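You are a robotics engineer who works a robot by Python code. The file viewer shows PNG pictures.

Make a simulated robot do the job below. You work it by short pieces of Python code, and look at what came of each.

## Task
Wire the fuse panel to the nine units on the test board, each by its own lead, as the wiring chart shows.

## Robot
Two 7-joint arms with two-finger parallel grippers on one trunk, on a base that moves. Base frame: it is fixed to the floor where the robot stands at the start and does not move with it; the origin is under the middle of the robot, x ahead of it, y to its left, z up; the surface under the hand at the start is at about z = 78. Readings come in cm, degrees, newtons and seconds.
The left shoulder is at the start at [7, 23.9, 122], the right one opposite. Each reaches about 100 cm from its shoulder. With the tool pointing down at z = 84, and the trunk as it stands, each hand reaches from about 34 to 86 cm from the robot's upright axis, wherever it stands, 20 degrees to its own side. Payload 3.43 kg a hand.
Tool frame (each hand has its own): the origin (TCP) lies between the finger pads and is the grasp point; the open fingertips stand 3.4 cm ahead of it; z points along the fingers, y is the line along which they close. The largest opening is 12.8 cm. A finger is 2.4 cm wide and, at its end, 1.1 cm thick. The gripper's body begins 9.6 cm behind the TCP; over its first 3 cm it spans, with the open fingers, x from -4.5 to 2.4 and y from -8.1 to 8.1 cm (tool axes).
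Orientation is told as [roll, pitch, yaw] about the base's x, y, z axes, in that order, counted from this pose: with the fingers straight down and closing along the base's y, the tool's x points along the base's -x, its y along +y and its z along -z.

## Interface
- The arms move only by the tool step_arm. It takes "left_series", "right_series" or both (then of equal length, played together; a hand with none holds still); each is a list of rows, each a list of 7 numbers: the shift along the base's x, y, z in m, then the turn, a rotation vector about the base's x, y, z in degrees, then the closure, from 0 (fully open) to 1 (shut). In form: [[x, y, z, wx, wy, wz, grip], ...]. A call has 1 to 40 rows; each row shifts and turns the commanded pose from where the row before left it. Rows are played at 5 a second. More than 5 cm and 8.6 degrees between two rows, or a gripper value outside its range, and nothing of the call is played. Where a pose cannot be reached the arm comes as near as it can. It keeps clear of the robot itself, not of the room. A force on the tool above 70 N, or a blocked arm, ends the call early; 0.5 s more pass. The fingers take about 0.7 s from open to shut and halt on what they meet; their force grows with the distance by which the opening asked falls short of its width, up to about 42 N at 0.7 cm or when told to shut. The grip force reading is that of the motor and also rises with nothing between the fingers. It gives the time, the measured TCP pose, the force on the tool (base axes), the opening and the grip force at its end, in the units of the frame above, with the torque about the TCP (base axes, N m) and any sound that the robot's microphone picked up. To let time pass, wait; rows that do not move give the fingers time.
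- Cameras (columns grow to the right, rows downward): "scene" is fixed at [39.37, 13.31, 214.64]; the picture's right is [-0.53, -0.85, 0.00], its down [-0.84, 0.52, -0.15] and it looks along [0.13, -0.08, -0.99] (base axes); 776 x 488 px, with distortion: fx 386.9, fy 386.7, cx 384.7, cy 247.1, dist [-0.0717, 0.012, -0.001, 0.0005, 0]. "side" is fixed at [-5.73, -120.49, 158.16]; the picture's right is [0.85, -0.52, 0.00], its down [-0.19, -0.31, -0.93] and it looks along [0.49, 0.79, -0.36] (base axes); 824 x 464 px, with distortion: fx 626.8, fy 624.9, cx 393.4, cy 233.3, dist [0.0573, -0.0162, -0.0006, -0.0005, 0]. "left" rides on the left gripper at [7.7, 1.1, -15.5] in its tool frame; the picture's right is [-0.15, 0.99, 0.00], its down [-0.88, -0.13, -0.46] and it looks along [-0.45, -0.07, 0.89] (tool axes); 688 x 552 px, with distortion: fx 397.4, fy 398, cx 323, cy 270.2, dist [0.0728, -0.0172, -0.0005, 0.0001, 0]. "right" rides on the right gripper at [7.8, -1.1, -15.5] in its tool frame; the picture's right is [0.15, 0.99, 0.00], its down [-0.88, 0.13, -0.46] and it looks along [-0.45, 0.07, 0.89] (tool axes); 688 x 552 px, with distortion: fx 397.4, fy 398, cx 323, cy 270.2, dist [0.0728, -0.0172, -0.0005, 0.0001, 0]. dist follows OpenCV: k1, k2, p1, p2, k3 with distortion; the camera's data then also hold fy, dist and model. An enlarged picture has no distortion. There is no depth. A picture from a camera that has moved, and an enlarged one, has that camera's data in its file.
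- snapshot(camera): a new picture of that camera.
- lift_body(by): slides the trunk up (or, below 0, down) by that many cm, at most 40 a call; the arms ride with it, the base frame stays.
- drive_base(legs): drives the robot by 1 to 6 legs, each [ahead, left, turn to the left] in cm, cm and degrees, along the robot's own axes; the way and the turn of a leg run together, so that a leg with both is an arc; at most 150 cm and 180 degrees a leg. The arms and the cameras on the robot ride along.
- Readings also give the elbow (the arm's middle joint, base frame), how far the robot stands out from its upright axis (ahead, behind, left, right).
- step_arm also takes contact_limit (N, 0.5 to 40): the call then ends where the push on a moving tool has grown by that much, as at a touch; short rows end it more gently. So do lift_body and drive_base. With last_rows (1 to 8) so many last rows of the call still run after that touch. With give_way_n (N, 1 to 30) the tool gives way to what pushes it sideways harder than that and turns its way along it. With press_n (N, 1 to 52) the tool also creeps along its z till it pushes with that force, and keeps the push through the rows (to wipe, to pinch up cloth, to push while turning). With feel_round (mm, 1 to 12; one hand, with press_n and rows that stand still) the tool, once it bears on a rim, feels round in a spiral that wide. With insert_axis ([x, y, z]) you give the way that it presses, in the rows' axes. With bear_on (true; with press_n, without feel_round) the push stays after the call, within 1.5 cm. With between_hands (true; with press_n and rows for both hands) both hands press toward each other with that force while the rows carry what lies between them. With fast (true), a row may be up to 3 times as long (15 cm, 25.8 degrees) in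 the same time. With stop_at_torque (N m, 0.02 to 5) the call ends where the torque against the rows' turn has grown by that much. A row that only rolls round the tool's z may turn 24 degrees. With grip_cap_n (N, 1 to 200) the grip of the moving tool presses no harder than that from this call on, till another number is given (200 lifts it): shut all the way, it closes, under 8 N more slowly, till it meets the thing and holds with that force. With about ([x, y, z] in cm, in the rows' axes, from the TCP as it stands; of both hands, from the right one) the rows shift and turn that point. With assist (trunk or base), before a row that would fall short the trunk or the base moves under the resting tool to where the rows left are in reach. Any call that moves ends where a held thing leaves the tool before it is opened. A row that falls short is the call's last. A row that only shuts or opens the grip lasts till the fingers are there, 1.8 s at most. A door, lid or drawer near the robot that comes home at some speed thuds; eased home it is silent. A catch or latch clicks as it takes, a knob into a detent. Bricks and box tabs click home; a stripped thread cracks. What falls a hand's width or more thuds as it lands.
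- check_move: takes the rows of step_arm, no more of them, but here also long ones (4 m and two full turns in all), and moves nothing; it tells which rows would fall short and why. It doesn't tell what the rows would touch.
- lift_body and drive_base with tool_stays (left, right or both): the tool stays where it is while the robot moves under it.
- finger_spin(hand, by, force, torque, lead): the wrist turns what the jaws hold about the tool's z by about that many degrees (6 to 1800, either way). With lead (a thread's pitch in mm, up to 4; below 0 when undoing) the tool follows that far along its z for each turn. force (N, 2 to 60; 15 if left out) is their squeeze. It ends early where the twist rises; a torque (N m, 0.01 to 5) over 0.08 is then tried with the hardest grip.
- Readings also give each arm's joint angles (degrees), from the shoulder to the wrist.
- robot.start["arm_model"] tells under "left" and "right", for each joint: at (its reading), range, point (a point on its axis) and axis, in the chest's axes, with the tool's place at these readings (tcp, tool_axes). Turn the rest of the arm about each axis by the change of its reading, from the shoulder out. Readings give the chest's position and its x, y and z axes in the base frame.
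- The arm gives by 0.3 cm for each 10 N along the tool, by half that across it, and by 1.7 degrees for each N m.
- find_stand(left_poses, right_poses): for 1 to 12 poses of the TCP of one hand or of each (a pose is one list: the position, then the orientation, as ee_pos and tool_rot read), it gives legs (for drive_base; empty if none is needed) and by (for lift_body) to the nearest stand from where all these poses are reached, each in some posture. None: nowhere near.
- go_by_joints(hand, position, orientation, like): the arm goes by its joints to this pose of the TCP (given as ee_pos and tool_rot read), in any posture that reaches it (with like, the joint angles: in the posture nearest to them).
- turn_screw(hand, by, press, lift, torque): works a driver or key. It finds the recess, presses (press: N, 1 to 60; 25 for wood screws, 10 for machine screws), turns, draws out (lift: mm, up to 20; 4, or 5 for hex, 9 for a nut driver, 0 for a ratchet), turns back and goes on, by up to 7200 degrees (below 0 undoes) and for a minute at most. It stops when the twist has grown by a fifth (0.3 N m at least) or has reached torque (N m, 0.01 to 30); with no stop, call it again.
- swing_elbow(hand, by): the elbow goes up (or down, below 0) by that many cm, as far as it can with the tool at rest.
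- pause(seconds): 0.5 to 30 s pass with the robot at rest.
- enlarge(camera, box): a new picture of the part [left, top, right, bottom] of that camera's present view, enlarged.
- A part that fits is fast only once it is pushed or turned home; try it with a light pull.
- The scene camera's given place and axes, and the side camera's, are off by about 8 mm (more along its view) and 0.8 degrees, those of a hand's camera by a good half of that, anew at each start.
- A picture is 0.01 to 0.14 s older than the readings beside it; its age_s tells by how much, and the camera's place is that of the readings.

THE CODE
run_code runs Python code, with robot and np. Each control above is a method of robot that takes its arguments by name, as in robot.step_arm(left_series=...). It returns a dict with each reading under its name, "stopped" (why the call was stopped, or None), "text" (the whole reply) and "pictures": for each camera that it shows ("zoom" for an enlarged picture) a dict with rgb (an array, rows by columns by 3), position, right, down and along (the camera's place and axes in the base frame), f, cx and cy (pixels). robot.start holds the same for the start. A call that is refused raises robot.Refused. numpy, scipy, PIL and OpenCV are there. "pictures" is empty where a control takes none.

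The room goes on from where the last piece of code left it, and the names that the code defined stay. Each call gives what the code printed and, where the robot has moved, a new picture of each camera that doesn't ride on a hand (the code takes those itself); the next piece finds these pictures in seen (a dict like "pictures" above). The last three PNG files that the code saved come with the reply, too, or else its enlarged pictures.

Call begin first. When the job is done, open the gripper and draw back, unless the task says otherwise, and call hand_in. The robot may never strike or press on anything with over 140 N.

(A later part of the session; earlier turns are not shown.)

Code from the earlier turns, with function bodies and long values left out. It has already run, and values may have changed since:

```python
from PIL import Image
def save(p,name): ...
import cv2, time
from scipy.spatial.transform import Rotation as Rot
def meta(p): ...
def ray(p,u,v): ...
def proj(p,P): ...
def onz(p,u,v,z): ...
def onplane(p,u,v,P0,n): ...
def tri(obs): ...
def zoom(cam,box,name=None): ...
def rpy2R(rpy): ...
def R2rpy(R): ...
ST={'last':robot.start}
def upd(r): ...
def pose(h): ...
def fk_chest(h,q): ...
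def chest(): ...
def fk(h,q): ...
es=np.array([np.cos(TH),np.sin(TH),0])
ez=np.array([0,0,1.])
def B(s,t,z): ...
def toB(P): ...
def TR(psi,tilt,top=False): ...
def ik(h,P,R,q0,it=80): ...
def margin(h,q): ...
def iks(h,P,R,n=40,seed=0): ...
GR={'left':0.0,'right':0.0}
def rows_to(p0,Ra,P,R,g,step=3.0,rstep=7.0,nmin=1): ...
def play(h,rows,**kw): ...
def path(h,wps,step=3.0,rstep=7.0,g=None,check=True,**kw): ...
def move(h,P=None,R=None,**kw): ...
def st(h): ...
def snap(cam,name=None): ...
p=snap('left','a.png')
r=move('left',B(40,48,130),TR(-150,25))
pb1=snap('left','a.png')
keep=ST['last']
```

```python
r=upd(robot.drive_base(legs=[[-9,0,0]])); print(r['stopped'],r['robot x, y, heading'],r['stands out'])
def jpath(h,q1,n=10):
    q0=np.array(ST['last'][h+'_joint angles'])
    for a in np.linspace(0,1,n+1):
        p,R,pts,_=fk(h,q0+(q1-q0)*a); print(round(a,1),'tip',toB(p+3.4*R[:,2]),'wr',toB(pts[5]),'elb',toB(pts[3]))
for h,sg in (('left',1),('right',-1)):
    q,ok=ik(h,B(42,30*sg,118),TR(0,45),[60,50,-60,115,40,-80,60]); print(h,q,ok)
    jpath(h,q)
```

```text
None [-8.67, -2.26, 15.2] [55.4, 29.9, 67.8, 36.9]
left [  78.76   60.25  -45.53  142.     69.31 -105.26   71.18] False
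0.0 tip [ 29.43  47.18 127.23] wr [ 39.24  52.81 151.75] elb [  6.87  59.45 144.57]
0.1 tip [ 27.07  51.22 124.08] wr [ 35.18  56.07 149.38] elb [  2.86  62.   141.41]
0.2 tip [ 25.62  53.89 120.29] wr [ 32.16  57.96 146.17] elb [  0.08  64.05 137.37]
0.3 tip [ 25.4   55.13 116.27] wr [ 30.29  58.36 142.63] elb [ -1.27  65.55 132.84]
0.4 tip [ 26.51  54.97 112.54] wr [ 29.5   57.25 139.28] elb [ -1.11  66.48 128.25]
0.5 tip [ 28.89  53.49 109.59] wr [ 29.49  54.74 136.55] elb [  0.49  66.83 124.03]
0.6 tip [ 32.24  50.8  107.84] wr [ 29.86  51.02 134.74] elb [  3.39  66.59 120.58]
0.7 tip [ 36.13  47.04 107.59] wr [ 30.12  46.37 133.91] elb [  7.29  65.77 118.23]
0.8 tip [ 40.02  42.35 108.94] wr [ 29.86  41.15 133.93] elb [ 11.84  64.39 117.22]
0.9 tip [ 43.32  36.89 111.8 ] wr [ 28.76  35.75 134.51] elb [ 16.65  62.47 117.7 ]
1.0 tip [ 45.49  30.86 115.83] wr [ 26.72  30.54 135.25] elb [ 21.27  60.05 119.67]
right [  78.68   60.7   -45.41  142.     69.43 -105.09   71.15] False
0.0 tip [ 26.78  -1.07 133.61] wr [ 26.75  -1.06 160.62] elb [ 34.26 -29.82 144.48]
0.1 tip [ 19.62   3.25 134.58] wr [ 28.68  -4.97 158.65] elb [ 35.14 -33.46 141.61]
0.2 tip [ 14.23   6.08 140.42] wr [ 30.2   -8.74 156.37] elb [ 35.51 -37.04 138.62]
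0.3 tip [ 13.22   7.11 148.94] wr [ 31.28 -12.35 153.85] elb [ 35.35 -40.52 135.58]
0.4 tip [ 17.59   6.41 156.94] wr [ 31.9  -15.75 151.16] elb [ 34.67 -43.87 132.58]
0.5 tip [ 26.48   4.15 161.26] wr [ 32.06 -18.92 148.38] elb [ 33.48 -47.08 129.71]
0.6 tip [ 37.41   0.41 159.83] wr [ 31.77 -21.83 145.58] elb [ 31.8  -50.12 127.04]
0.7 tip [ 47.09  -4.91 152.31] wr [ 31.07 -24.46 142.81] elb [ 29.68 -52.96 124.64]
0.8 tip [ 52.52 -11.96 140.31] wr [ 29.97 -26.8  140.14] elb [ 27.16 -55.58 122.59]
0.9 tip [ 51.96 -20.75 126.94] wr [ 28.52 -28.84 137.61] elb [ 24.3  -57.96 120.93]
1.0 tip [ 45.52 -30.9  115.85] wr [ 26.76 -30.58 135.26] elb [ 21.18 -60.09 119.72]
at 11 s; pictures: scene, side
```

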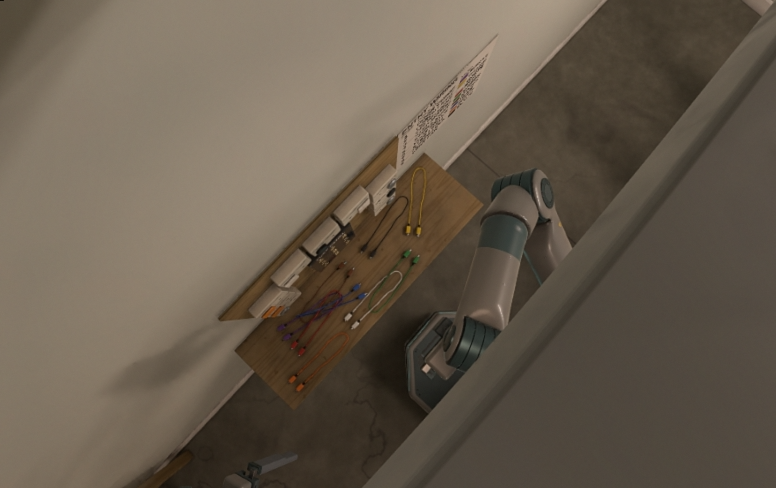

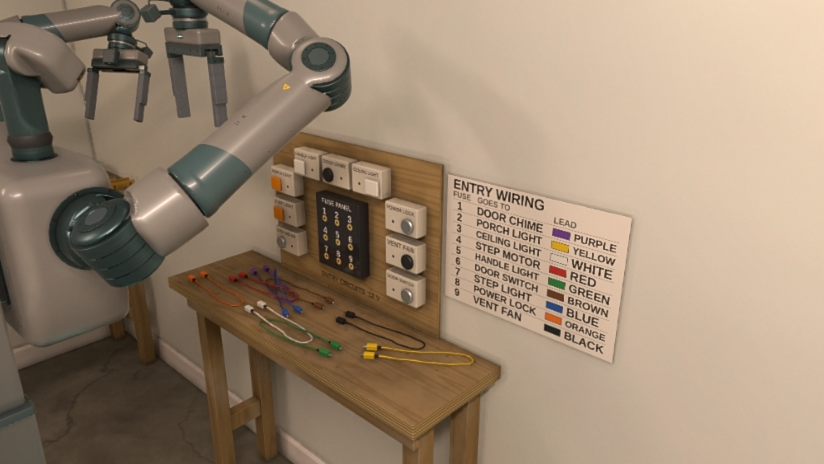

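```python
def goj(h,P,R,like):
    r=upd(robot.go_by_joints(hand=h,position=[float(v) for v in P],orientation=[float(v) for v in R2rpy(R)],like=[float(v) for v in like]))
    if r['stopped']: print('STOPPED',r['stopped'])
    st(h); return r
q,ok=ik('left',B(42,45,106),TR(0,45),[50,55,-60,120,40,-80,60]); print(q,ok); jpath('left',q,5)
try: goj('left',B(42,45,106),TR(0,45),q)
except robot.Refused as e: print(e)
q,ok=ik('right',B(42,-45,106),TR(0,45),[50,55,-60,120,40,-80,60]); print(q,ok); jpath('right',q,5)
```

```text
[ 48.78  92.98 -48.76 138.27  55.14 -59.37  56.57] True
0.0 tip [ 29.43  47.18 127.23] wr [ 39.24  52.81 151.75] elb [  6.87  59.45 144.57]
0.2 tip [ 29.8   54.34 119.53] wr [ 34.77  55.83 146.02] elb [  1.85  62.07 141.5 ]
0.4 tip [ 31.29  59.18 112.35] wr [ 31.33  56.61 139.23] elb [ -1.57  64.17 137.18]
0.6 tip [ 34.81  59.82 106.59] wr [ 28.92  54.78 132.45] elb [ -3.08  65.68 132.26]
0.8 tip [ 39.94  55.12 103.38] wr [ 27.16  50.62 126.73] elb [ -2.64  66.59 127.45]
1.0 tip [ 44.4  45.  103.6] wr [ 25.31  44.99 122.69] elb [ -0.44  66.89 123.44]
left B [ 42.06  45.   106.01] rpy [0.1, -44.8, 14.8] F [-0.19  0.05  1.5 ] gap 12.82 0.0 q [42.2, 93.6, -42.3, 138.9, 55.1, -59.1, 57.2] elb [ -0.5   66.78 124.05]
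[ 48.46  93.46 -48.87 138.08  55.08 -58.76  56.6 ] True
0.0 tip [ 26.78  -1.02 133.69] wr [ 26.76  -1.06 160.69] elb [ 34.17 -29.82 144.49]
0.2 tip [ 20.69   1.   135.97] wr [ 35.63 -13.58 153.09] elb [ 35.25 -41.58 134.12]
0.4 tip [ 26.52  -1.22 145.54] wr [ 39.18 -24.94 143.06] elb [ 30.47 -51.9  124.58]
0.6 tip [ 43.79 -10.67 144.93] wr [ 37.56 -34.3  133.44] elb [ 21.1  -59.93 118.74]
0.8 tip [ 55.16 -26.81 126.61] wr [ 32.24 -41.08 126.34] elb [  9.72 -65.03 118.39]
1.0 tip [ 44.4  -45.   103.59] wr [ 25.31 -45.   122.68] elb [ -0.57 -66.75 123.76]
at 16 s; pictures: scene, side
```

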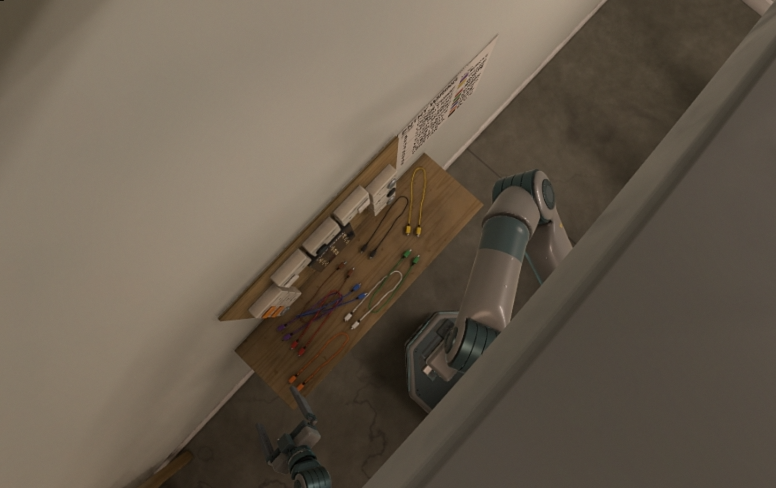

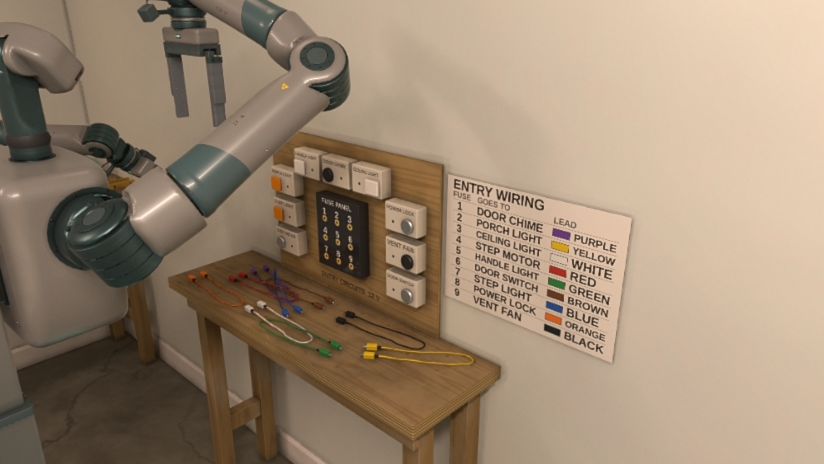

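```python
move('right',B(22,-45,125),None); st('right')
q,ok=ik('right',B(35,-55,104),TR(0,45),[40,80,-50,125,50,-60,56]); print(q,ok); jpath('right',q,8)
```

```text
OFF right 1.71 0.0 w 16: joint 1, 6 at its end (1 is at the shoulder); short by 1.8 cm and 0.0 degrees)
right joints allow a turn about the tool's z of: [300.0, -40.0]
trunk travel left (down, up): [-70.0, 24.0]
robot x, y, heading: [-8.68, -2.27, 15.2]
stands out: [54.2, 29.9, 74.4, 73.2]
chest position: [-8.45, -2.2, 122.06]
chest axes: [[0.9654, 0.2607, -0.0018], [-0.2607, 0.9654, -0.0001], [0.0017, 0.0006, 1.0]]
right B [ 22.28 -43.38 125.46] rpy [-0.2, 0.1, 15.3] F [ 0.24 -0.27 -0.2 ] gap 12.8 0.0 q [168.2, 78.4, -123.7, 126.6, -51.1, 115.7, -127.2] elb [  2.41 -65.38 132.76]
[ 35.3  116.61 -58.11 133.66  51.21 -24.57  55.93] True
0.0 tip [ 21.86 -43.51 122.12] wr [ 21.88 -43.52 149.13] elb [  2.09 -65.48 132.68]
0.1 tip [ 21.36 -33.68 119.28] wr [ 25.11 -45.37 143.32] elb [  3.07 -66.24 128.4 ]
0.2 tip [ 21.25 -26.36 121.38] wr [ 26.64 -47.43 137.39] elb [  2.   -66.75 124.61]
0.4 tip [ 24.3  -23.34 125.7 ] wr [ 26.59 -49.53 131.86] elb [ -0.68 -67.   122.12]
0.5 tip [ 30.63 -25.07 128.39] wr [ 25.27 -51.5  127.23] elb [ -4.26 -66.96 121.48]
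0.6 tip [ 37.94 -30.76 126.69] wr [ 23.17 -53.18 123.84] elb [ -7.86 -66.62 122.92]
0.8 tip [ 42.92 -38.85 120.2 ] wr [ 20.92 -54.41 121.79] elb [-10.55 -65.96 126.31]
0.9 tip [ 43.   -47.47 110.78] wr [ 19.14 -55.06 120.9 ] elb [-11.52 -64.97 131.15]
1.0 tip [ 37.4 -55.  101.6] wr [ 18.31 -55.   120.68] elb [-10.24 -63.64 136.64]
at 20 s; pictures: scene, side
```

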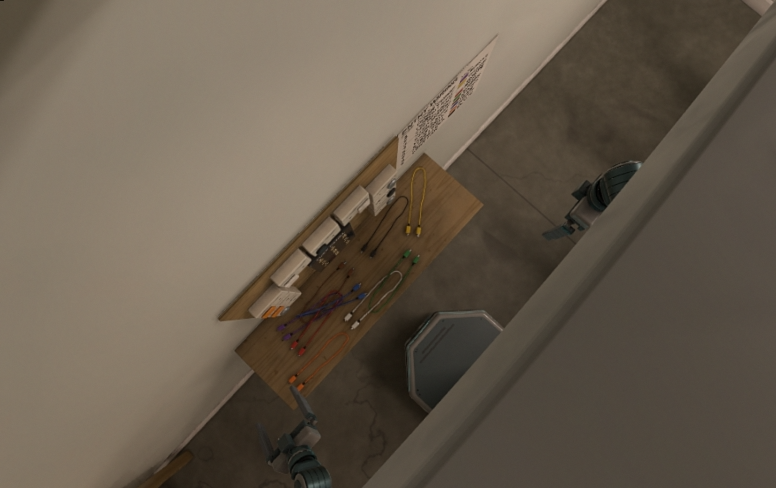

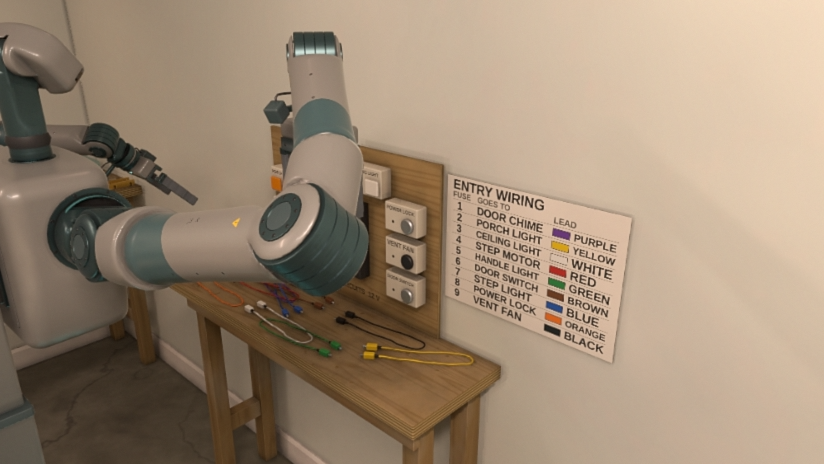

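```python
q,ok=ik('right',B(40,-48,104),TR(0,45),[30,70,-35,130,45,-70,45]); print(q,ok)
try: goj('right',B(40,-48,104),TR(0,45),q)
except robot.Refused as e: print(e)
move('left',B(46,35,108),TR(-10,70)); st('left')
p=snap('left','a.png')
```

```text
[ 18.63 106.85 -34.09 137.43  45.76 -40.23  67.56] True
right B [ 40.01 -48.18 103.96] rpy [0.1, -44.7, 15.2] F [-0.67 -0.96  1.4 ] gap 12.8 0.0 q [20.9, 107.0, -36.0, 137.6, 46.7, -40.0, 66.5] elb [ -3.03 -65.47 132.79]
OFF left 2.86 6.8  [20.9, 107.0, -36.0, 137.6, 46.7, -40.0, 66.5]
right_elbow: [14.02, -64.02, 132.79]
left joints allow a turn about the tool's z of: [240.0, -100.0]
trunk travel left (down, up): [-70.0, 24.0]
robot x, y, heading: [-8.68, -2.27, 15.2]
stands out: [58.8, 29.9, 74.0, 73.7]
chest position: [-8.32, -2.37, 122.02]
chest axes: [[0.9654, 0.2607, -0.0017], [-0.2607, 0.9654, 0.0001], [0.0017, 0.0004, 1.0]]
left B [ 45.31  37.74 107.52] rpy [-1.7, -63.7, 9.0] F [ 0.19 -0.05  1.1 ] gap 12.82 0.1 q [48.2, 87.5, -56.2, 143.7, 23.8, -51.2, 72.7] elb [  2.7   66.37 120.35]
at 30 s; pictures: scene, side, a.png
```

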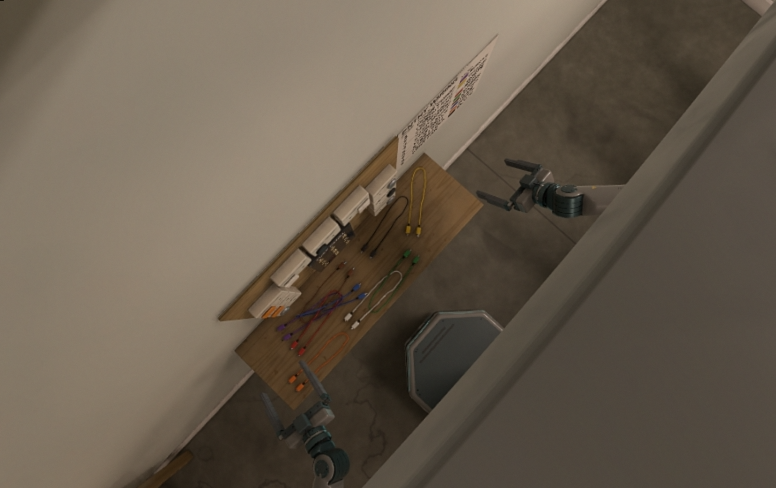

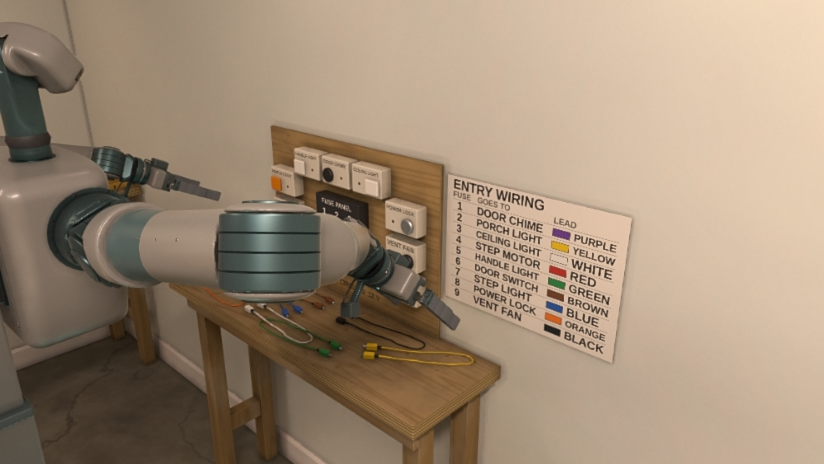

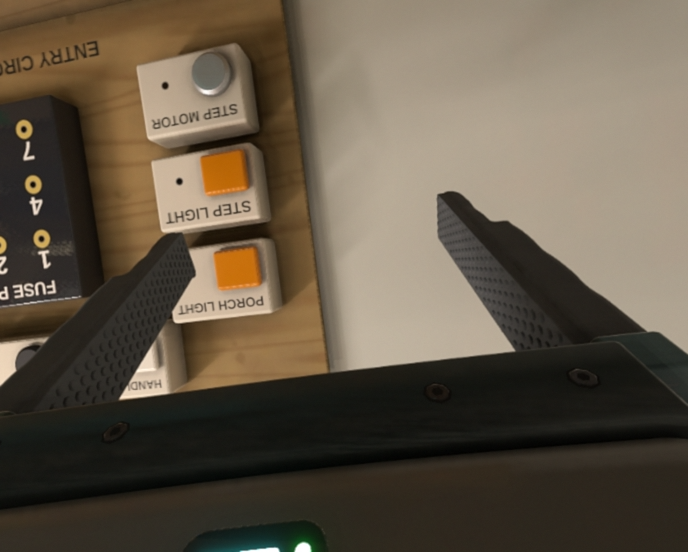

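```python
move('left',B(45,50,135),TR(0,120)); st('left')
move('left',B(38,50,148),TR(0,150)); st('left')
pu1=snap('left','a.png')
move('left',B(28,50,148),TR(0,150)); st('left')
pu2=snap('left','b.png')
```

```text
left B [ 44.84  49.99 135.  ] rpy [179.3, -60.1, -164.6] F [-0.46 -0.19  0.2 ] gap 12.82 0.1 q [62.2, 99.7, -63.5, 133.7, -45.3, -47.3, 129.1] elb [ -5.22  66.51 125.31]
left B [ 38.14  50.1  147.96] rpy [-179.8, -30.0, -165.2] F [-0.49 -0.28  1.1 ] gap 12.82 0.0 q [68.4, 96.1, -59.9, 130.7, -63.3, -61.4, 138.9] elb [ -3.05  66.71 124.12]
left B [ 27.95  50.   148.13] rpy [-179.7, -29.9, -165.1] F [ 0.07 -0.12 -0.5 ] gap 12.82 0.1 q [69.4, 112.5, -64.0, 142.3, -63.3, -66.9, 145.6] elb [-14.15  64.73 128.23]
at 37 s; pictures: scene, side, a.png, b.png
```

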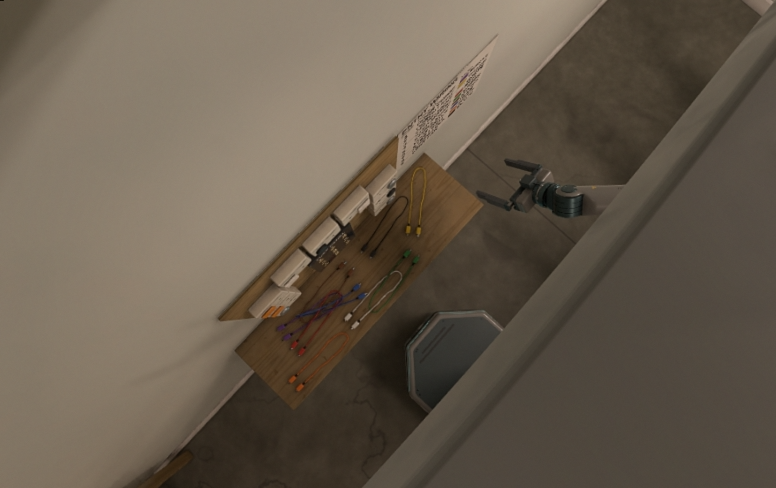

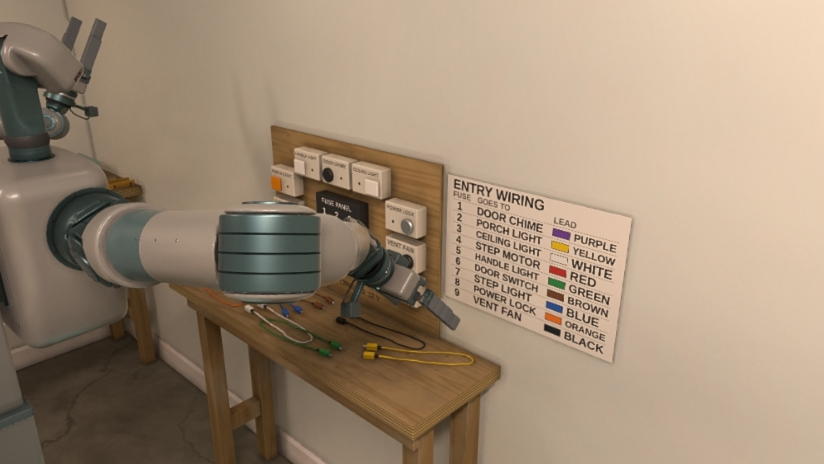

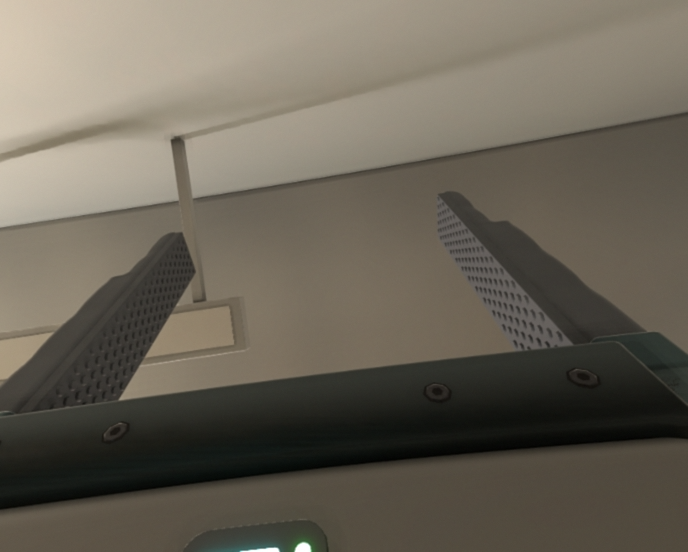

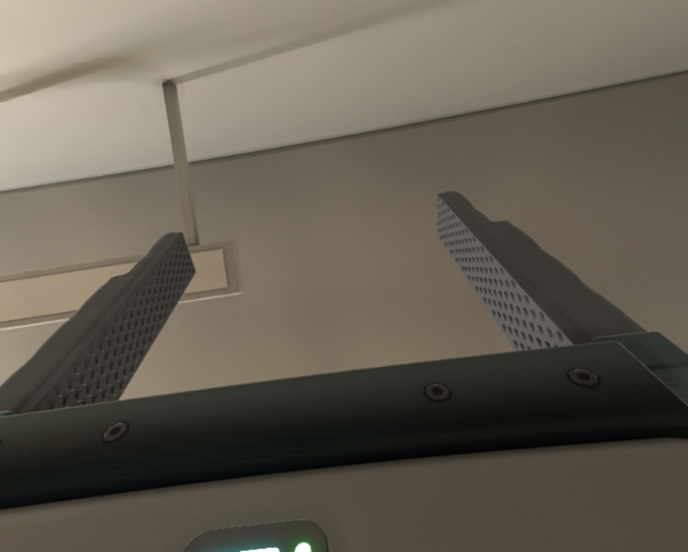

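```python
P,e=tri([(pu1,245,349),(pu2,242,292)]); print('lamp',toB(P),e)
move('left',B(45,50,130),TR(0,110)); move('left',B(44,45,106),TR(0,45)); st('left')
if P[2]>190:
    r=upd(robot.lift_body(by=12)); print(r['stopped'],r['chest position'])
st('left'); st('right')
```

```text
lamp [ 28.61  30.91 203.07] [0.46057021886847527, 0.4605702188684581]
left B [ 44.1   45.16 106.11] rpy [-0.2, -44.9, 15.1] F [ 0.04  0.92 -0.6 ] gap 12.82 0.1 q [-7.7, 116.8, -10.4, 135.3, 41.8, -35.2, 82.7] elb [  3.87  62.61 140.34]
None [-8.47, -2.2, 134.0]
left B [ 44.04  45.19 117.99] rpy [-0.4, -44.8, 15.2] F [-0.07  0.12  0.1 ] gap 12.82 0.1 q [-8.0, 116.5, -10.1, 135.3, 41.9, -35.6, 82.5] elb [  3.59  62.39 152.05]
right B [ 40.02 -48.07 115.75] rpy [0.1, -44.6, 15.2] F [ 0.61 -1.2  -0.7 ] gap 12.8 0.0 q [20.3, 107.3, -35.7, 137.7, 46.3, -39.7, 67.0] elb [ -3.18 -65.61 145.27]
at 44 s; pictures: scene, side
```

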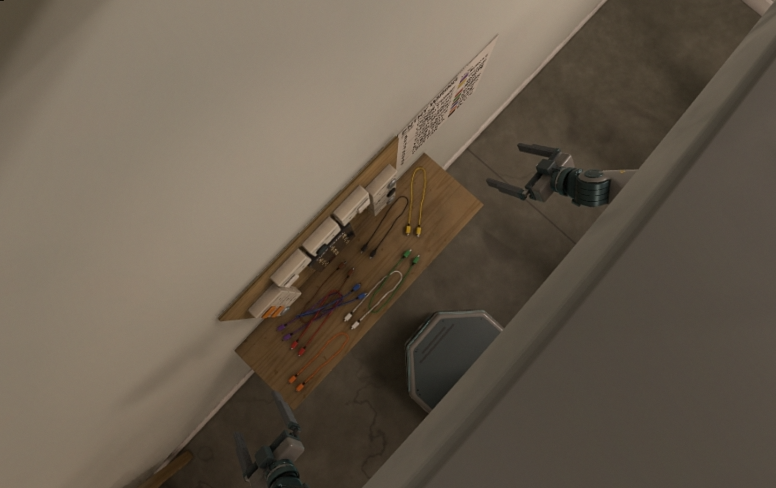

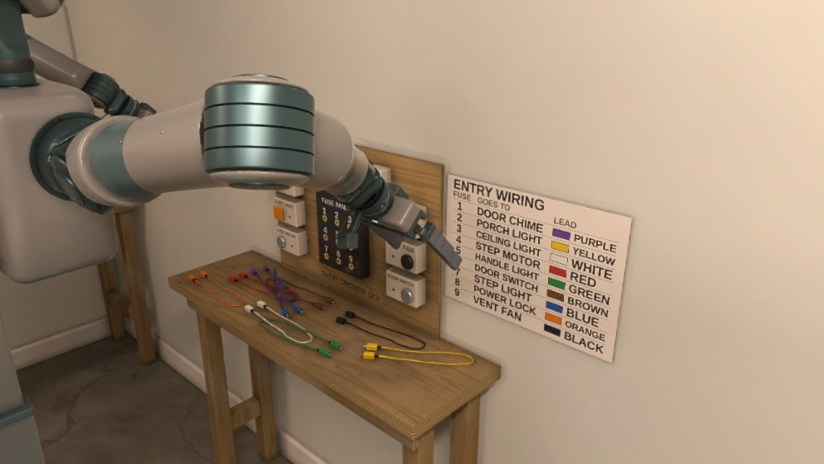

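```python
def rollz(R,a): return R@Rot.from_euler('z',a,degrees=True).as_matrix()
def shot(h):
    p=snap(h); P,R=pose(h); p=dict(p); p['tcp']=P; p['R']=R; p['h']=h; p['q']=np.array(ST['last'][h+'_joint angles']); p['gap']=ST['last'][h+'_finger_gap']; return p
CAL={'left':[],'right':[]}
views=[((48,20,108),0,50,0),((50,8,104),0,45,0),((48,0,112),0,45,0),((48,-10,104),-15,50,0),((50,5,118),-10,50,0),((48,5,100),-25,55,30),((48,10,104),0,50,-40),((50,22,100),-25,50,0)]
def mont(ims,name,cols=3,sc=0.66,rot=True):
    ims=[np.asarray(i) for i in ims]
    ims=[cv2.resize(i[::-1,::-1] if rot else i,None,fx=sc,fy=sc,interpolation=cv2.INTER_AREA) for i in ims]
    H=max(i.shape[0] for i in ims); W=max(i.shape[1] for i in ims)
    rows=(len(ims)+cols-1)//cols; M=np.zeros((rows*H,min(cols,len(ims))*W,3),np.uint8)
    for k,i in enumerate(ims): M[k//cols*H:k//cols*H+i.shape[0],k%cols*W:k%cols*W+i.shape[1]]=i
    Image.fromarray(M).save(name)
for P,psi,tl,ro in views:
    move('left',B(*P),rollz(TR(psi,tl),ro)); upd(robot.pause(seconds=0.5)); st('left')
    CAL['left'].append(shot('left'))
mont([p['rgb'] for p in CAL['left']],'a.png')
```

```text
left B [ 48.03  20.08 108.1 ] rpy [0.0, -49.9, 15.2] F [ 0.21 -0.78 -0.4 ] gap 12.82 0.1 q [36.0, 37.2, -45.6, 139.6, 14.0, -102.0, 58.0] elb [ 20.57  47.88 106.92]
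left B [ 49.97   7.95 104.02] rpy [0.1, -45.4, 14.6] F [0.37 0.21 0.4 ] gap 12.82 0.1 q [40.0, 20.7, -55.4, 127.6, 7.4, -107.0, 59.5] elb [ 25.8   36.49 103.56]
left B [ 48.     0.04 112.04] rpy [0.0, -45.0, 15.5] F [-0.01 -0.41  0.1 ] gap 12.82 0.2 q [66.9, 14.4, -75.4, 126.8, 27.5, -115.8, 87.4] elb [ 37.19  31.67 118.06]
left B [ 48.04 -10.16 103.85] rpy [0.0, -50.0, -0.1] F [-0.2  -0.36  0.4 ] gap 12.82 0.0 q [65.1, 9.4, -89.7, 117.6, 15.9, -95.9, 84.9] elb [ 37.07  27.77 115.94]
left B [ 50.05   5.06 118.16] rpy [0.4, -49.9, 4.6] F [-0.21  0.37  0.5 ] gap 12.82 0.0 q [76.3, 27.4, -75.5, 133.4, 35.2, -101.9, 81.2] elb [ 36.75  40.95 125.42]
left B [47.99  4.95 99.97] rpy [34.8, -45.3, -54.7] F [0.56 0.16 0.5 ] gap 12.82 0.1 q [66.7, 36.1, -100.8, 129.4, 4.8, -71.3, 54.8] elb [ 31.25  46.41 118.89]
left B [ 47.91  10.1  104.03] rpy [-37.2, -36.2, 67.4] F [0.56 0.16 1.  ] gap 12.82 0.1 q [46.0, 28.8, -68.3, 132.9, 6.5, -104.6, 112.3] elb [ 26.9   41.94 107.7 ]
left B [50.1  22.23 99.98] rpy [-0.5, -50.0, -9.7] F [-0.33 -0.84  0.9 ] gap 12.82 0.1 q [56.2, 60.3, -82.9, 127.5, 20.3, -49.9, 61.7] elb [ 17.87  59.44 121.14]
at 68 s; pictures: scene, side, a.png
```

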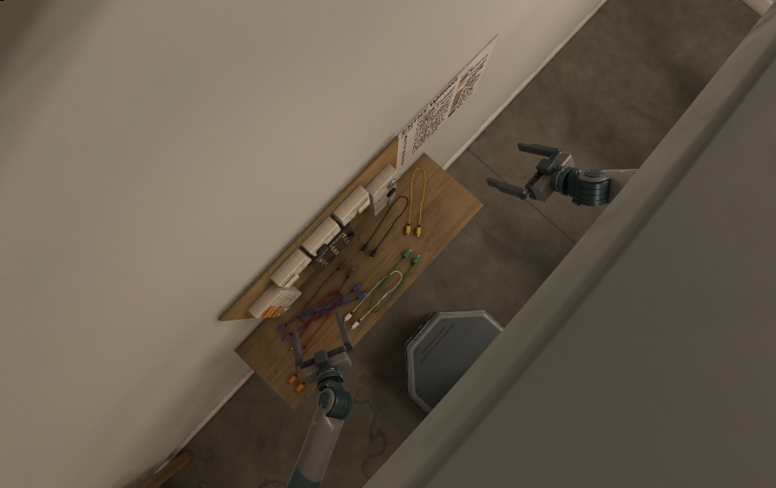

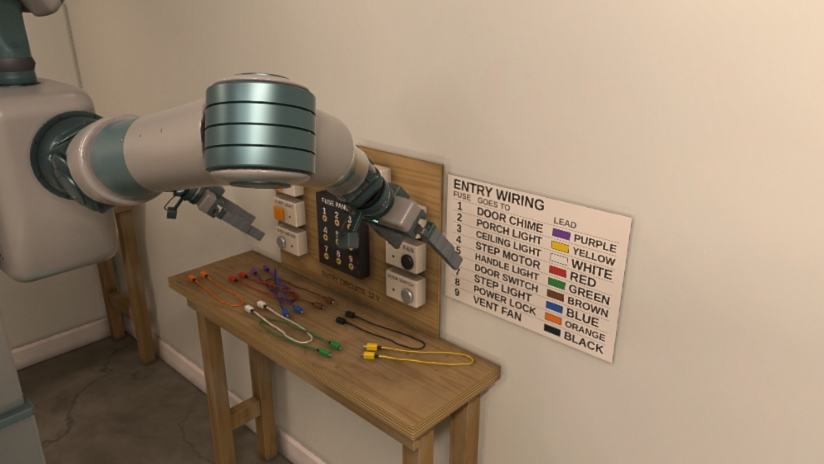

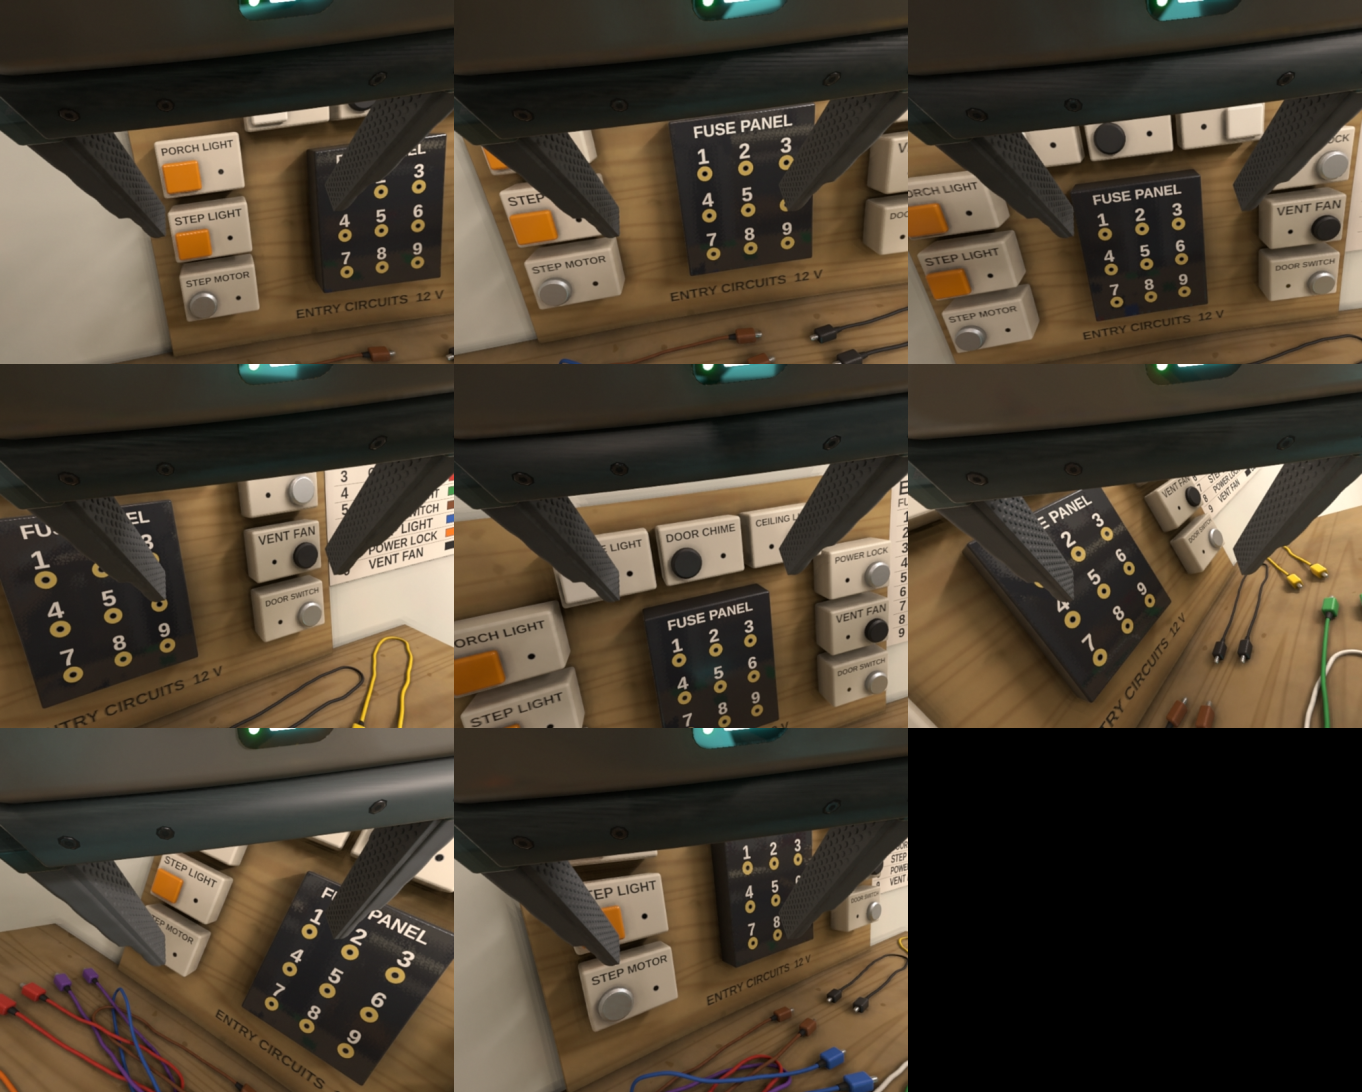

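```python
views2=[((48,14,108),0,50,70),((48,14,110),-10,55,100),((50,12,122),0,45,0),((52,22,108),0,45,0)]
for P,psi,tl,ro in views2:
    move('left',B(*P),rollz(TR(psi,tl),ro)); upd(robot.pause(seconds=0.5)); st('left')
    CAL['left'].append(shot('left'))
move('left',B(42,42,104),TR(0,45))
for P,psi,tl,ro in views+views2:
    move('right',B(P[0],-P[1],P[2]),rollz(TR(-psi,tl),-ro)); upd(robot.pause(seconds=0.5)); st('right')
    CAL['right'].append(shot('right'))
mont([p['rgb'] for p in CAL['left'][8:]],'a.png')
mont([p['rgb'] for p in CAL['right']],'b.png',cols=4,sc=0.5)
```

```text
left B [ 47.97  13.84 107.88] rpy [48.5, -15.0, -62.0] F [ 0.32 -1.12 -0.5 ] gap 12.82 0.0 q [77.4, 37.5, -97.9, 137.7, 22.2, -96.8, 29.4] elb [ 32.96  47.54 125.74]
left B [ 47.91  14.03 110.14] rpy [54.7, 7.9, -90.7] F [-0.42 -0.41 -0.9 ] gap 12.82 0.1 q [87.9, 41.9, -109.5, 141.0, 17.0, -84.0, 0.6] elb [ 31.89  50.32 131.38]
left B [ 50.13  11.85 121.84] rpy [0.1, -45.1, 14.8] F [ 0.15  0.17 -0.5 ] gap 12.82 0.0 q [85.7, 33.9, -76.6, 133.6, 48.8, -104.0, 89.2] elb [ 35.23  45.5  132.19]
left B [ 51.87  22.08 108.11] rpy [-0.3, -44.7, 15.1] F [-0.24  0.27 -0.3 ] gap 12.82 0.1 q [72.3, 50.5, -84.7, 132.0, 31.8, -84.0, 82.6] elb [ 26.64  54.96 124.96]
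OFF right 19.08 3.2 (row 5: joint 4 at its end (1 is at the shoulder); short by 2.8 cm and 1.0 degrees)
right joints allow a turn about the tool's z of: [160.0, -240.0]
trunk travel left (down, up): [-82.0, 12.0]
robot x, y, heading: [-8.69, -2.26, 15.2]
stands out: [55.2, 29.9, 73.8, 72.8]
chest position: [-8.39, -2.29, 133.75]
chest axes: [[0.9654, 0.2608, -0.002], [-0.2608, 0.9654, -0.0001], [0.0019, 0.0006, 1.0]]
right B [ 42.97 -37.66 113.15] rpy [-0.1, -46.8, 15.0] F [-0.86  1.06  0.3 ] gap 12.8 0.0 q [23.7, 74.1, -24.7, 144.2, 40.8, -77.4, 60.4] elb [  6.32 -64.85 123.02]
OFF right 29.08 1.5 row 2: joint 4 at its end (1 is at the shoulder); short by 2.9 cm and 0.0 degrees)
right joints allow a turn about the tool's z of: [160.0, -240.0]
trunk travel left (down, up): [-82.0, 12.0]
robot x, y, heading: [-8.69, -2.27, 15.2]
stands out: [56.1, 29.9, 73.8, 71.0]
chest position: [-8.37, -2.19, 133.99]
chest axes: [[0.9654, 0.2607, -0.0022], [-0.2607, 0.9654, -0.0002], [0.0021, 0.0008, 1.0]]
right B [ 43.92 -35.23 112.2 ] rpy [0.5, -46.5, 14.6] F [ 0.16 -0.56 -0.4 ] gap 12.8 0.1 q [28.0, 67.4, -28.7, 144.1, 38.2, -83.3, 59.8] elb [  9.11 -63.12 119.51]
OFF right 34.44 1.5 row 1: joint 4 at its end (1 is at the shoulder); short by 2.0 cm and 0.0 degrees)
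right joints allow a turn about the tool's z of: [150.0, -250.0]
trunk travel left (down, up): [-82.0, 12.0]
robot x, y, heading: [-8.68, -2.26, 15.2]
stands out: [56.3, 29.9, 73.8, 70.2]
chest position: [-8.32, -2.14, 133.99]
chest axes: [[0.9654, 0.2606, -0.0027], [-0.2606, 0.9654, -0.0005], [0.0024, 0.0012, 1.0]]
right B [ 44.1  -34.23 112.15] rpy [0.5, -46.5, 14.6] F [0.27 0.24 0.1 ] gap 12.8 0.0 q [29.4, 65.1, -29.7, 144.3, 37.5, -85.7, 59.7] elb [ 10.24 -61.8  118.11]
OFF right 44.28 15.1 row 1: joint 4 at its end (1 is at the shoulder); short by 1.9 cm and 1.0 degrees)
right joints allow a turn about the tool's z of: [150.0, -250.0]
trunk travel left (down, up): [-82.0, 12.0]
robot x, y, heading: [-8.68, -2.26, 15.2]
stands out: [56.7, 29.9, 73.8, 69.6]
chest position: [-8.32, -2.14, 133.99]
chest axes: [[0.9654, 0.2607, -0.0027], [-0.2607, 0.9654, -0.0005], [0.0024, 0.0012, 1.0]]
right B [ 44.51 -33.43 111.91] rpy [0.4, -46.4, 15.2] F [-0.79  0.52  0.2 ] gap 12.8 0.1 q [30.4, 63.3, -30.7, 144.1, 36.9, -86.9, 59.2] elb [ 11.02 -61.41 117.76]
OFF right 27.7 9.5 row 1: joint 4 at its end (1 is at the shoulder); short by 1.0 cm and 0.0 degrees)
right joints allow a turn about the tool's z of: [150.0, -250.0]
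trunk travel left (down, up): [-82.0, 12.0]
robot x, y, heading: [-8.68, -2.26, 15.2]
stands out: [57.2, 29.9, 73.8, 68.1]
chest position: [-8.33, -2.15, 133.99]
chest axes: [[0.9655, 0.2606, -0.0025], [-0.2606, 0.9655, -0.0005], [0.0023, 0.0011, 1.0]]
right B [ 44.98 -31.65 112.39] rpy [0.4, -46.3, 16.0] F [ 0.72 -0.4  -0.2 ] gap 12.8 0.0 q [33.4, 59.8, -32.2, 144.1, 36.9, -90.3, 58.4] elb [ 13.18 -60.16 116.18]
right B [47.94 -4.83 99.85] rpy [-35.4, -45.2, 84.9] F [ 0.55 -0.66 -0.7 ] gap 12.8 0.0 q [37.2, 33.1, -65.0, 129.4, 6.3, -74.5, 23.8] elb [ 21.96 -44.88 105.13]
right B [ 48.15 -10.08 104.18] rpy [37.0, -36.0, -37.4] F [0.71 0.33 0.1 ] gap 12.8 0.0 q [21.2, 9.8, -36.0, 133.1, -9.8, -104.1, 73.7] elb [ 16.44 -28.9   95.24]
right B [ 49.9  -22.19 100.08] rpy [0.1, -50.2, 40.0] F [0.68 0.23 0.4 ] gap 12.8 0.1 q [22.6, 49.4, -37.7, 128.0, 30.0, -61.7, 32.1] elb [ 11.77 -55.15 107.79]
right B [ 48.09 -13.94 108.1 ] rpy [-47.9, -14.8, 91.9] F [-0.03 -0.51  0.1 ] gap 12.8 0.1 q [49.4, 34.0, -63.8, 137.7, 14.4, -106.0, 1.8] elb [ 27.52 -45.54 111.32]
right B [ 48.04 -13.9  109.95] rpy [-54.5, 7.8, 120.9] F [-0.27 -0.24  0.7 ] gap 12.8 0.0 q [58.2, 42.8, -74.4, 140.9, 15.6, -91.4, -24.5] elb [ 26.95 -50.59 117.06]
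right B [ 49.96 -12.05 121.74] rpy [-0.4, -44.8, 15.0] F [-0.16 -0.58 -0.4 ] gap 12.8 0.0 q [71.9, 29.2, -59.7, 133.7, 42.4, -115.8, 77.9] elb [ 35.74 -42.34 123.93]
right B [ 51.98 -22.07 108.05] rpy [0.2, -45.2, 15.3] F [-0.52 -0.38 -0.7 ] gap 12.8 0.1 q [60.9, 49.1, -70.9, 132.2, 29.4, -88.5, 75.1] elb [ 25.4  -54.27 120.24]
at 112 s; pictures: scene, side, a.png, b.png
```

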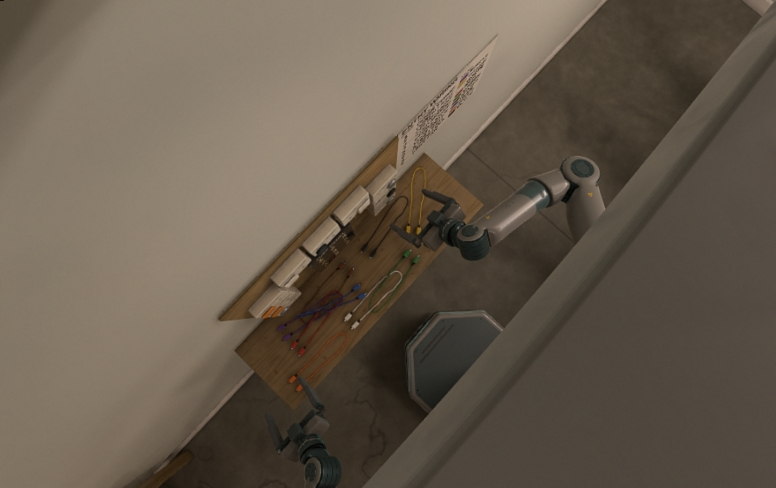

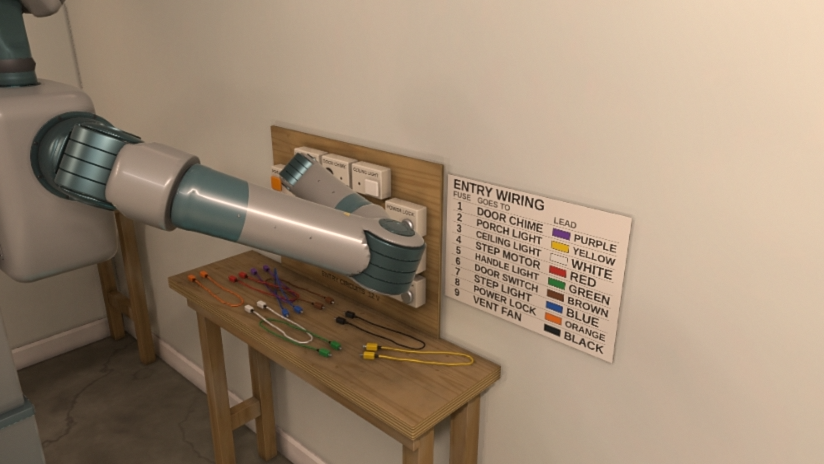

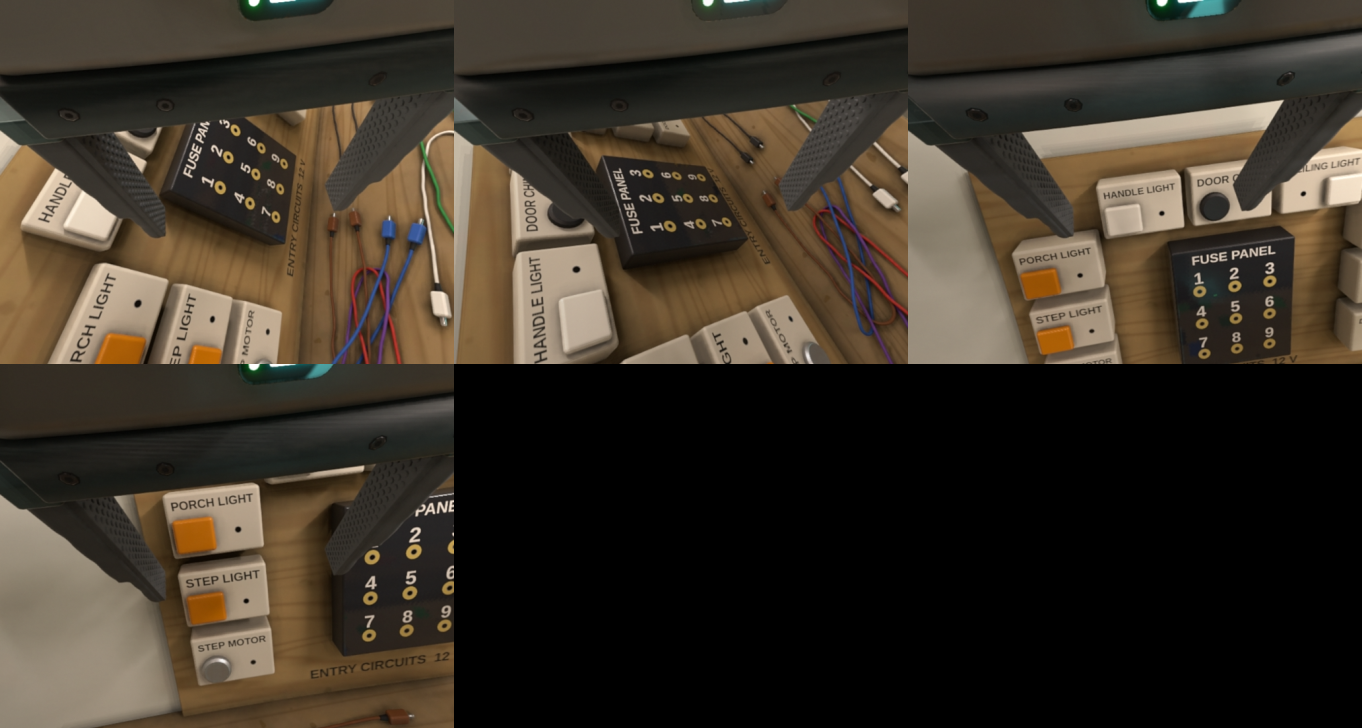

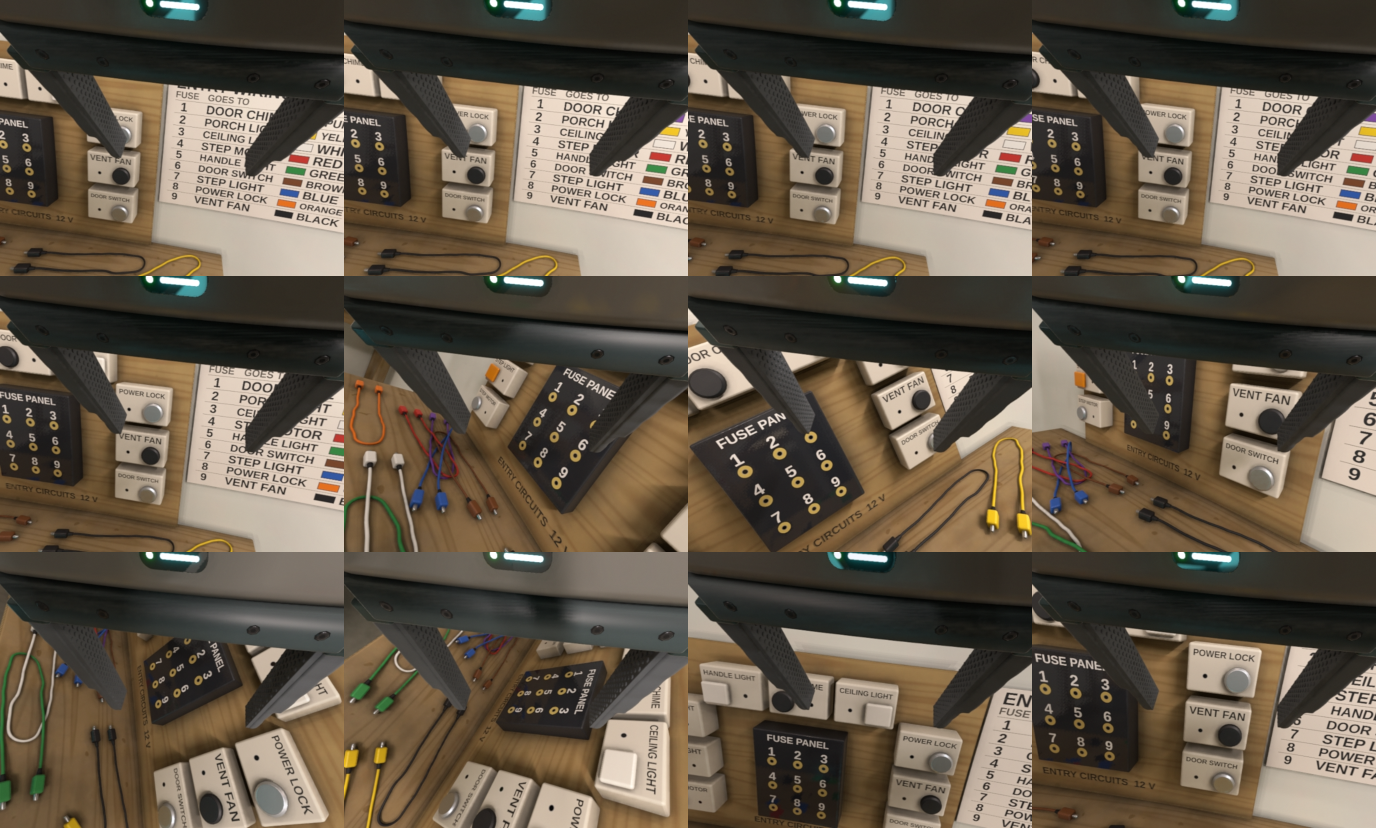

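```python
for P,psi,tl,ro in views[1:5]:
    move('right',B(P[0]+1,-P[1],P[2]),rollz(TR(-psi,tl),-ro)); upd(robot.pause(seconds=0.5))
    CAL['right'].append(shot('right'))
move('right',B(50,-20,102),TR(0,45)); move('right',B(42,-42,102),TR(0,45)); st('right')
def m2p(k,x,y,cols=3,W=454,H=364,sc=0.66): return 687-(x-(k%cols)*W)/sc, 551-(y-(k//cols)*H)/sc
L=CAL['left']
ini={'1':[(1,705,174),(2,1105,233),(3,46,579)],'3':[(1,786,162),(2,1178,224),(0,419,186)],'7':[(1,713,253),(2,1117,302),(3,73,674)],'9':[(1,787,242),(2,1184,291),(3,167,645)],
'SM':[(0,238,298),(1,595,283),(7,653,988)],'SL':[(0,230,237),(2,993,275),(7,644,916)],'PL':[(0,220,171),(2,970,213),(4,531,656)],
'HL':[(2,1053,145),(4,629,574)],'DC':[(2,1149,133),(4,723,555)],'CL':[(2,1204,126),(4,772,546)],'PK':[(3,268,495),(4,847,580)],'VF':[(3,273,560),(4,847,636),(2,1286,232)],'DS':[(3,280,621),(4,848,689),(2,1286,287)]}
S0={}
for n,o in ini.items():
    P,e=tri([(L[k],*m2p(k,x,y)) for k,x,y in o]); S0[n]=P; print(n,toB(P),np.round(e,2))
S0['2']=(S0['1']+S0['3'])/2; S0['8']=(S0['7']+S0['9'])/2; S0['4']=(S0['1']+S0['7'])/2; S0['6']=(S0['3']+S0['9'])/2; S0['5']=(S0['4']+S0['6'])/2
for p in L[:5]+CAL['right'][-4:]:
    Rc=np.stack([p['right'],p['down'],p['along']],1)
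    print(p['R'].T@(p['position']-p['tcp']), np.degrees(Rot.from_matrix(p['R'].T@Rc).as_rotvec()))
```

```text
right B [ 41.94 -42.09 102.04] rpy [-0.2, -45.2, 14.9] F [-1.01 -0.66  0.  ] gap 12.8 0.1 q [55.2, 84.5, -85.3, 135.8, 18.4, -53.2, 78.3] elb [  4.43 -66.36 130.14]
1 [ 63.75   5.59 100.99] [0.14 0.09 0.06]
3 [ 63.37  -4.29 101.15] [0.06 0.05 0.1 ]
7 [63.52  5.53 90.06] [0.05 0.05 0.04]
9 [63.54 -4.43 90.07] [0.03 0.03 0.05]
SM [64.01 21.17 88.27] [0.04 0.04 0.06]
SL [64.03 21.02 97.38] [0.15 0.14 0.08]
PL [ 64.08  21.25 106.35] [0.15 0.07 0.1 ]
HL [ 63.29   9.66 113.54] [0.04 0.04]
DC [ 62.77  -1.63 113.79] [0.1 0.1]
CL [ 62.47  -8.14 113.87] [0.1 0.1]
PK [ 63.08 -19.97 106.73] [0.13 0.13]
VF [ 62.58 -19.35  98.2 ] [0.17 0.29 0.4 ]
DS [ 62.66 -19.65  89.12] [0.13 0.21 0.3 ]
[  7.85   1.08 -15.44] [-20.09 -23.19  96.36]
[  7.74   1.18 -15.44] [-20.06 -23.04  96.45]
[  7.79   1.27 -15.47] [-20.04 -23.39  96.4 ]
[  7.67   1.17 -15.66] [-20.03 -23.06  96.4 ]
[  7.81   1.2  -15.62] [-19.96 -23.45  96.28]
[  7.62  -1.15 -15.55] [-22.35 -19.27  79.98]
[  7.65  -1.23 -15.61] [-22.23 -19.28  79.99]
[  7.62  -1.16 -15.51] [-22.2  -19.49  79.87]
[  7.72  -1.08 -15.68] [-22.57 -19.36  79.98]
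at 125 s; pictures: scene, side
```

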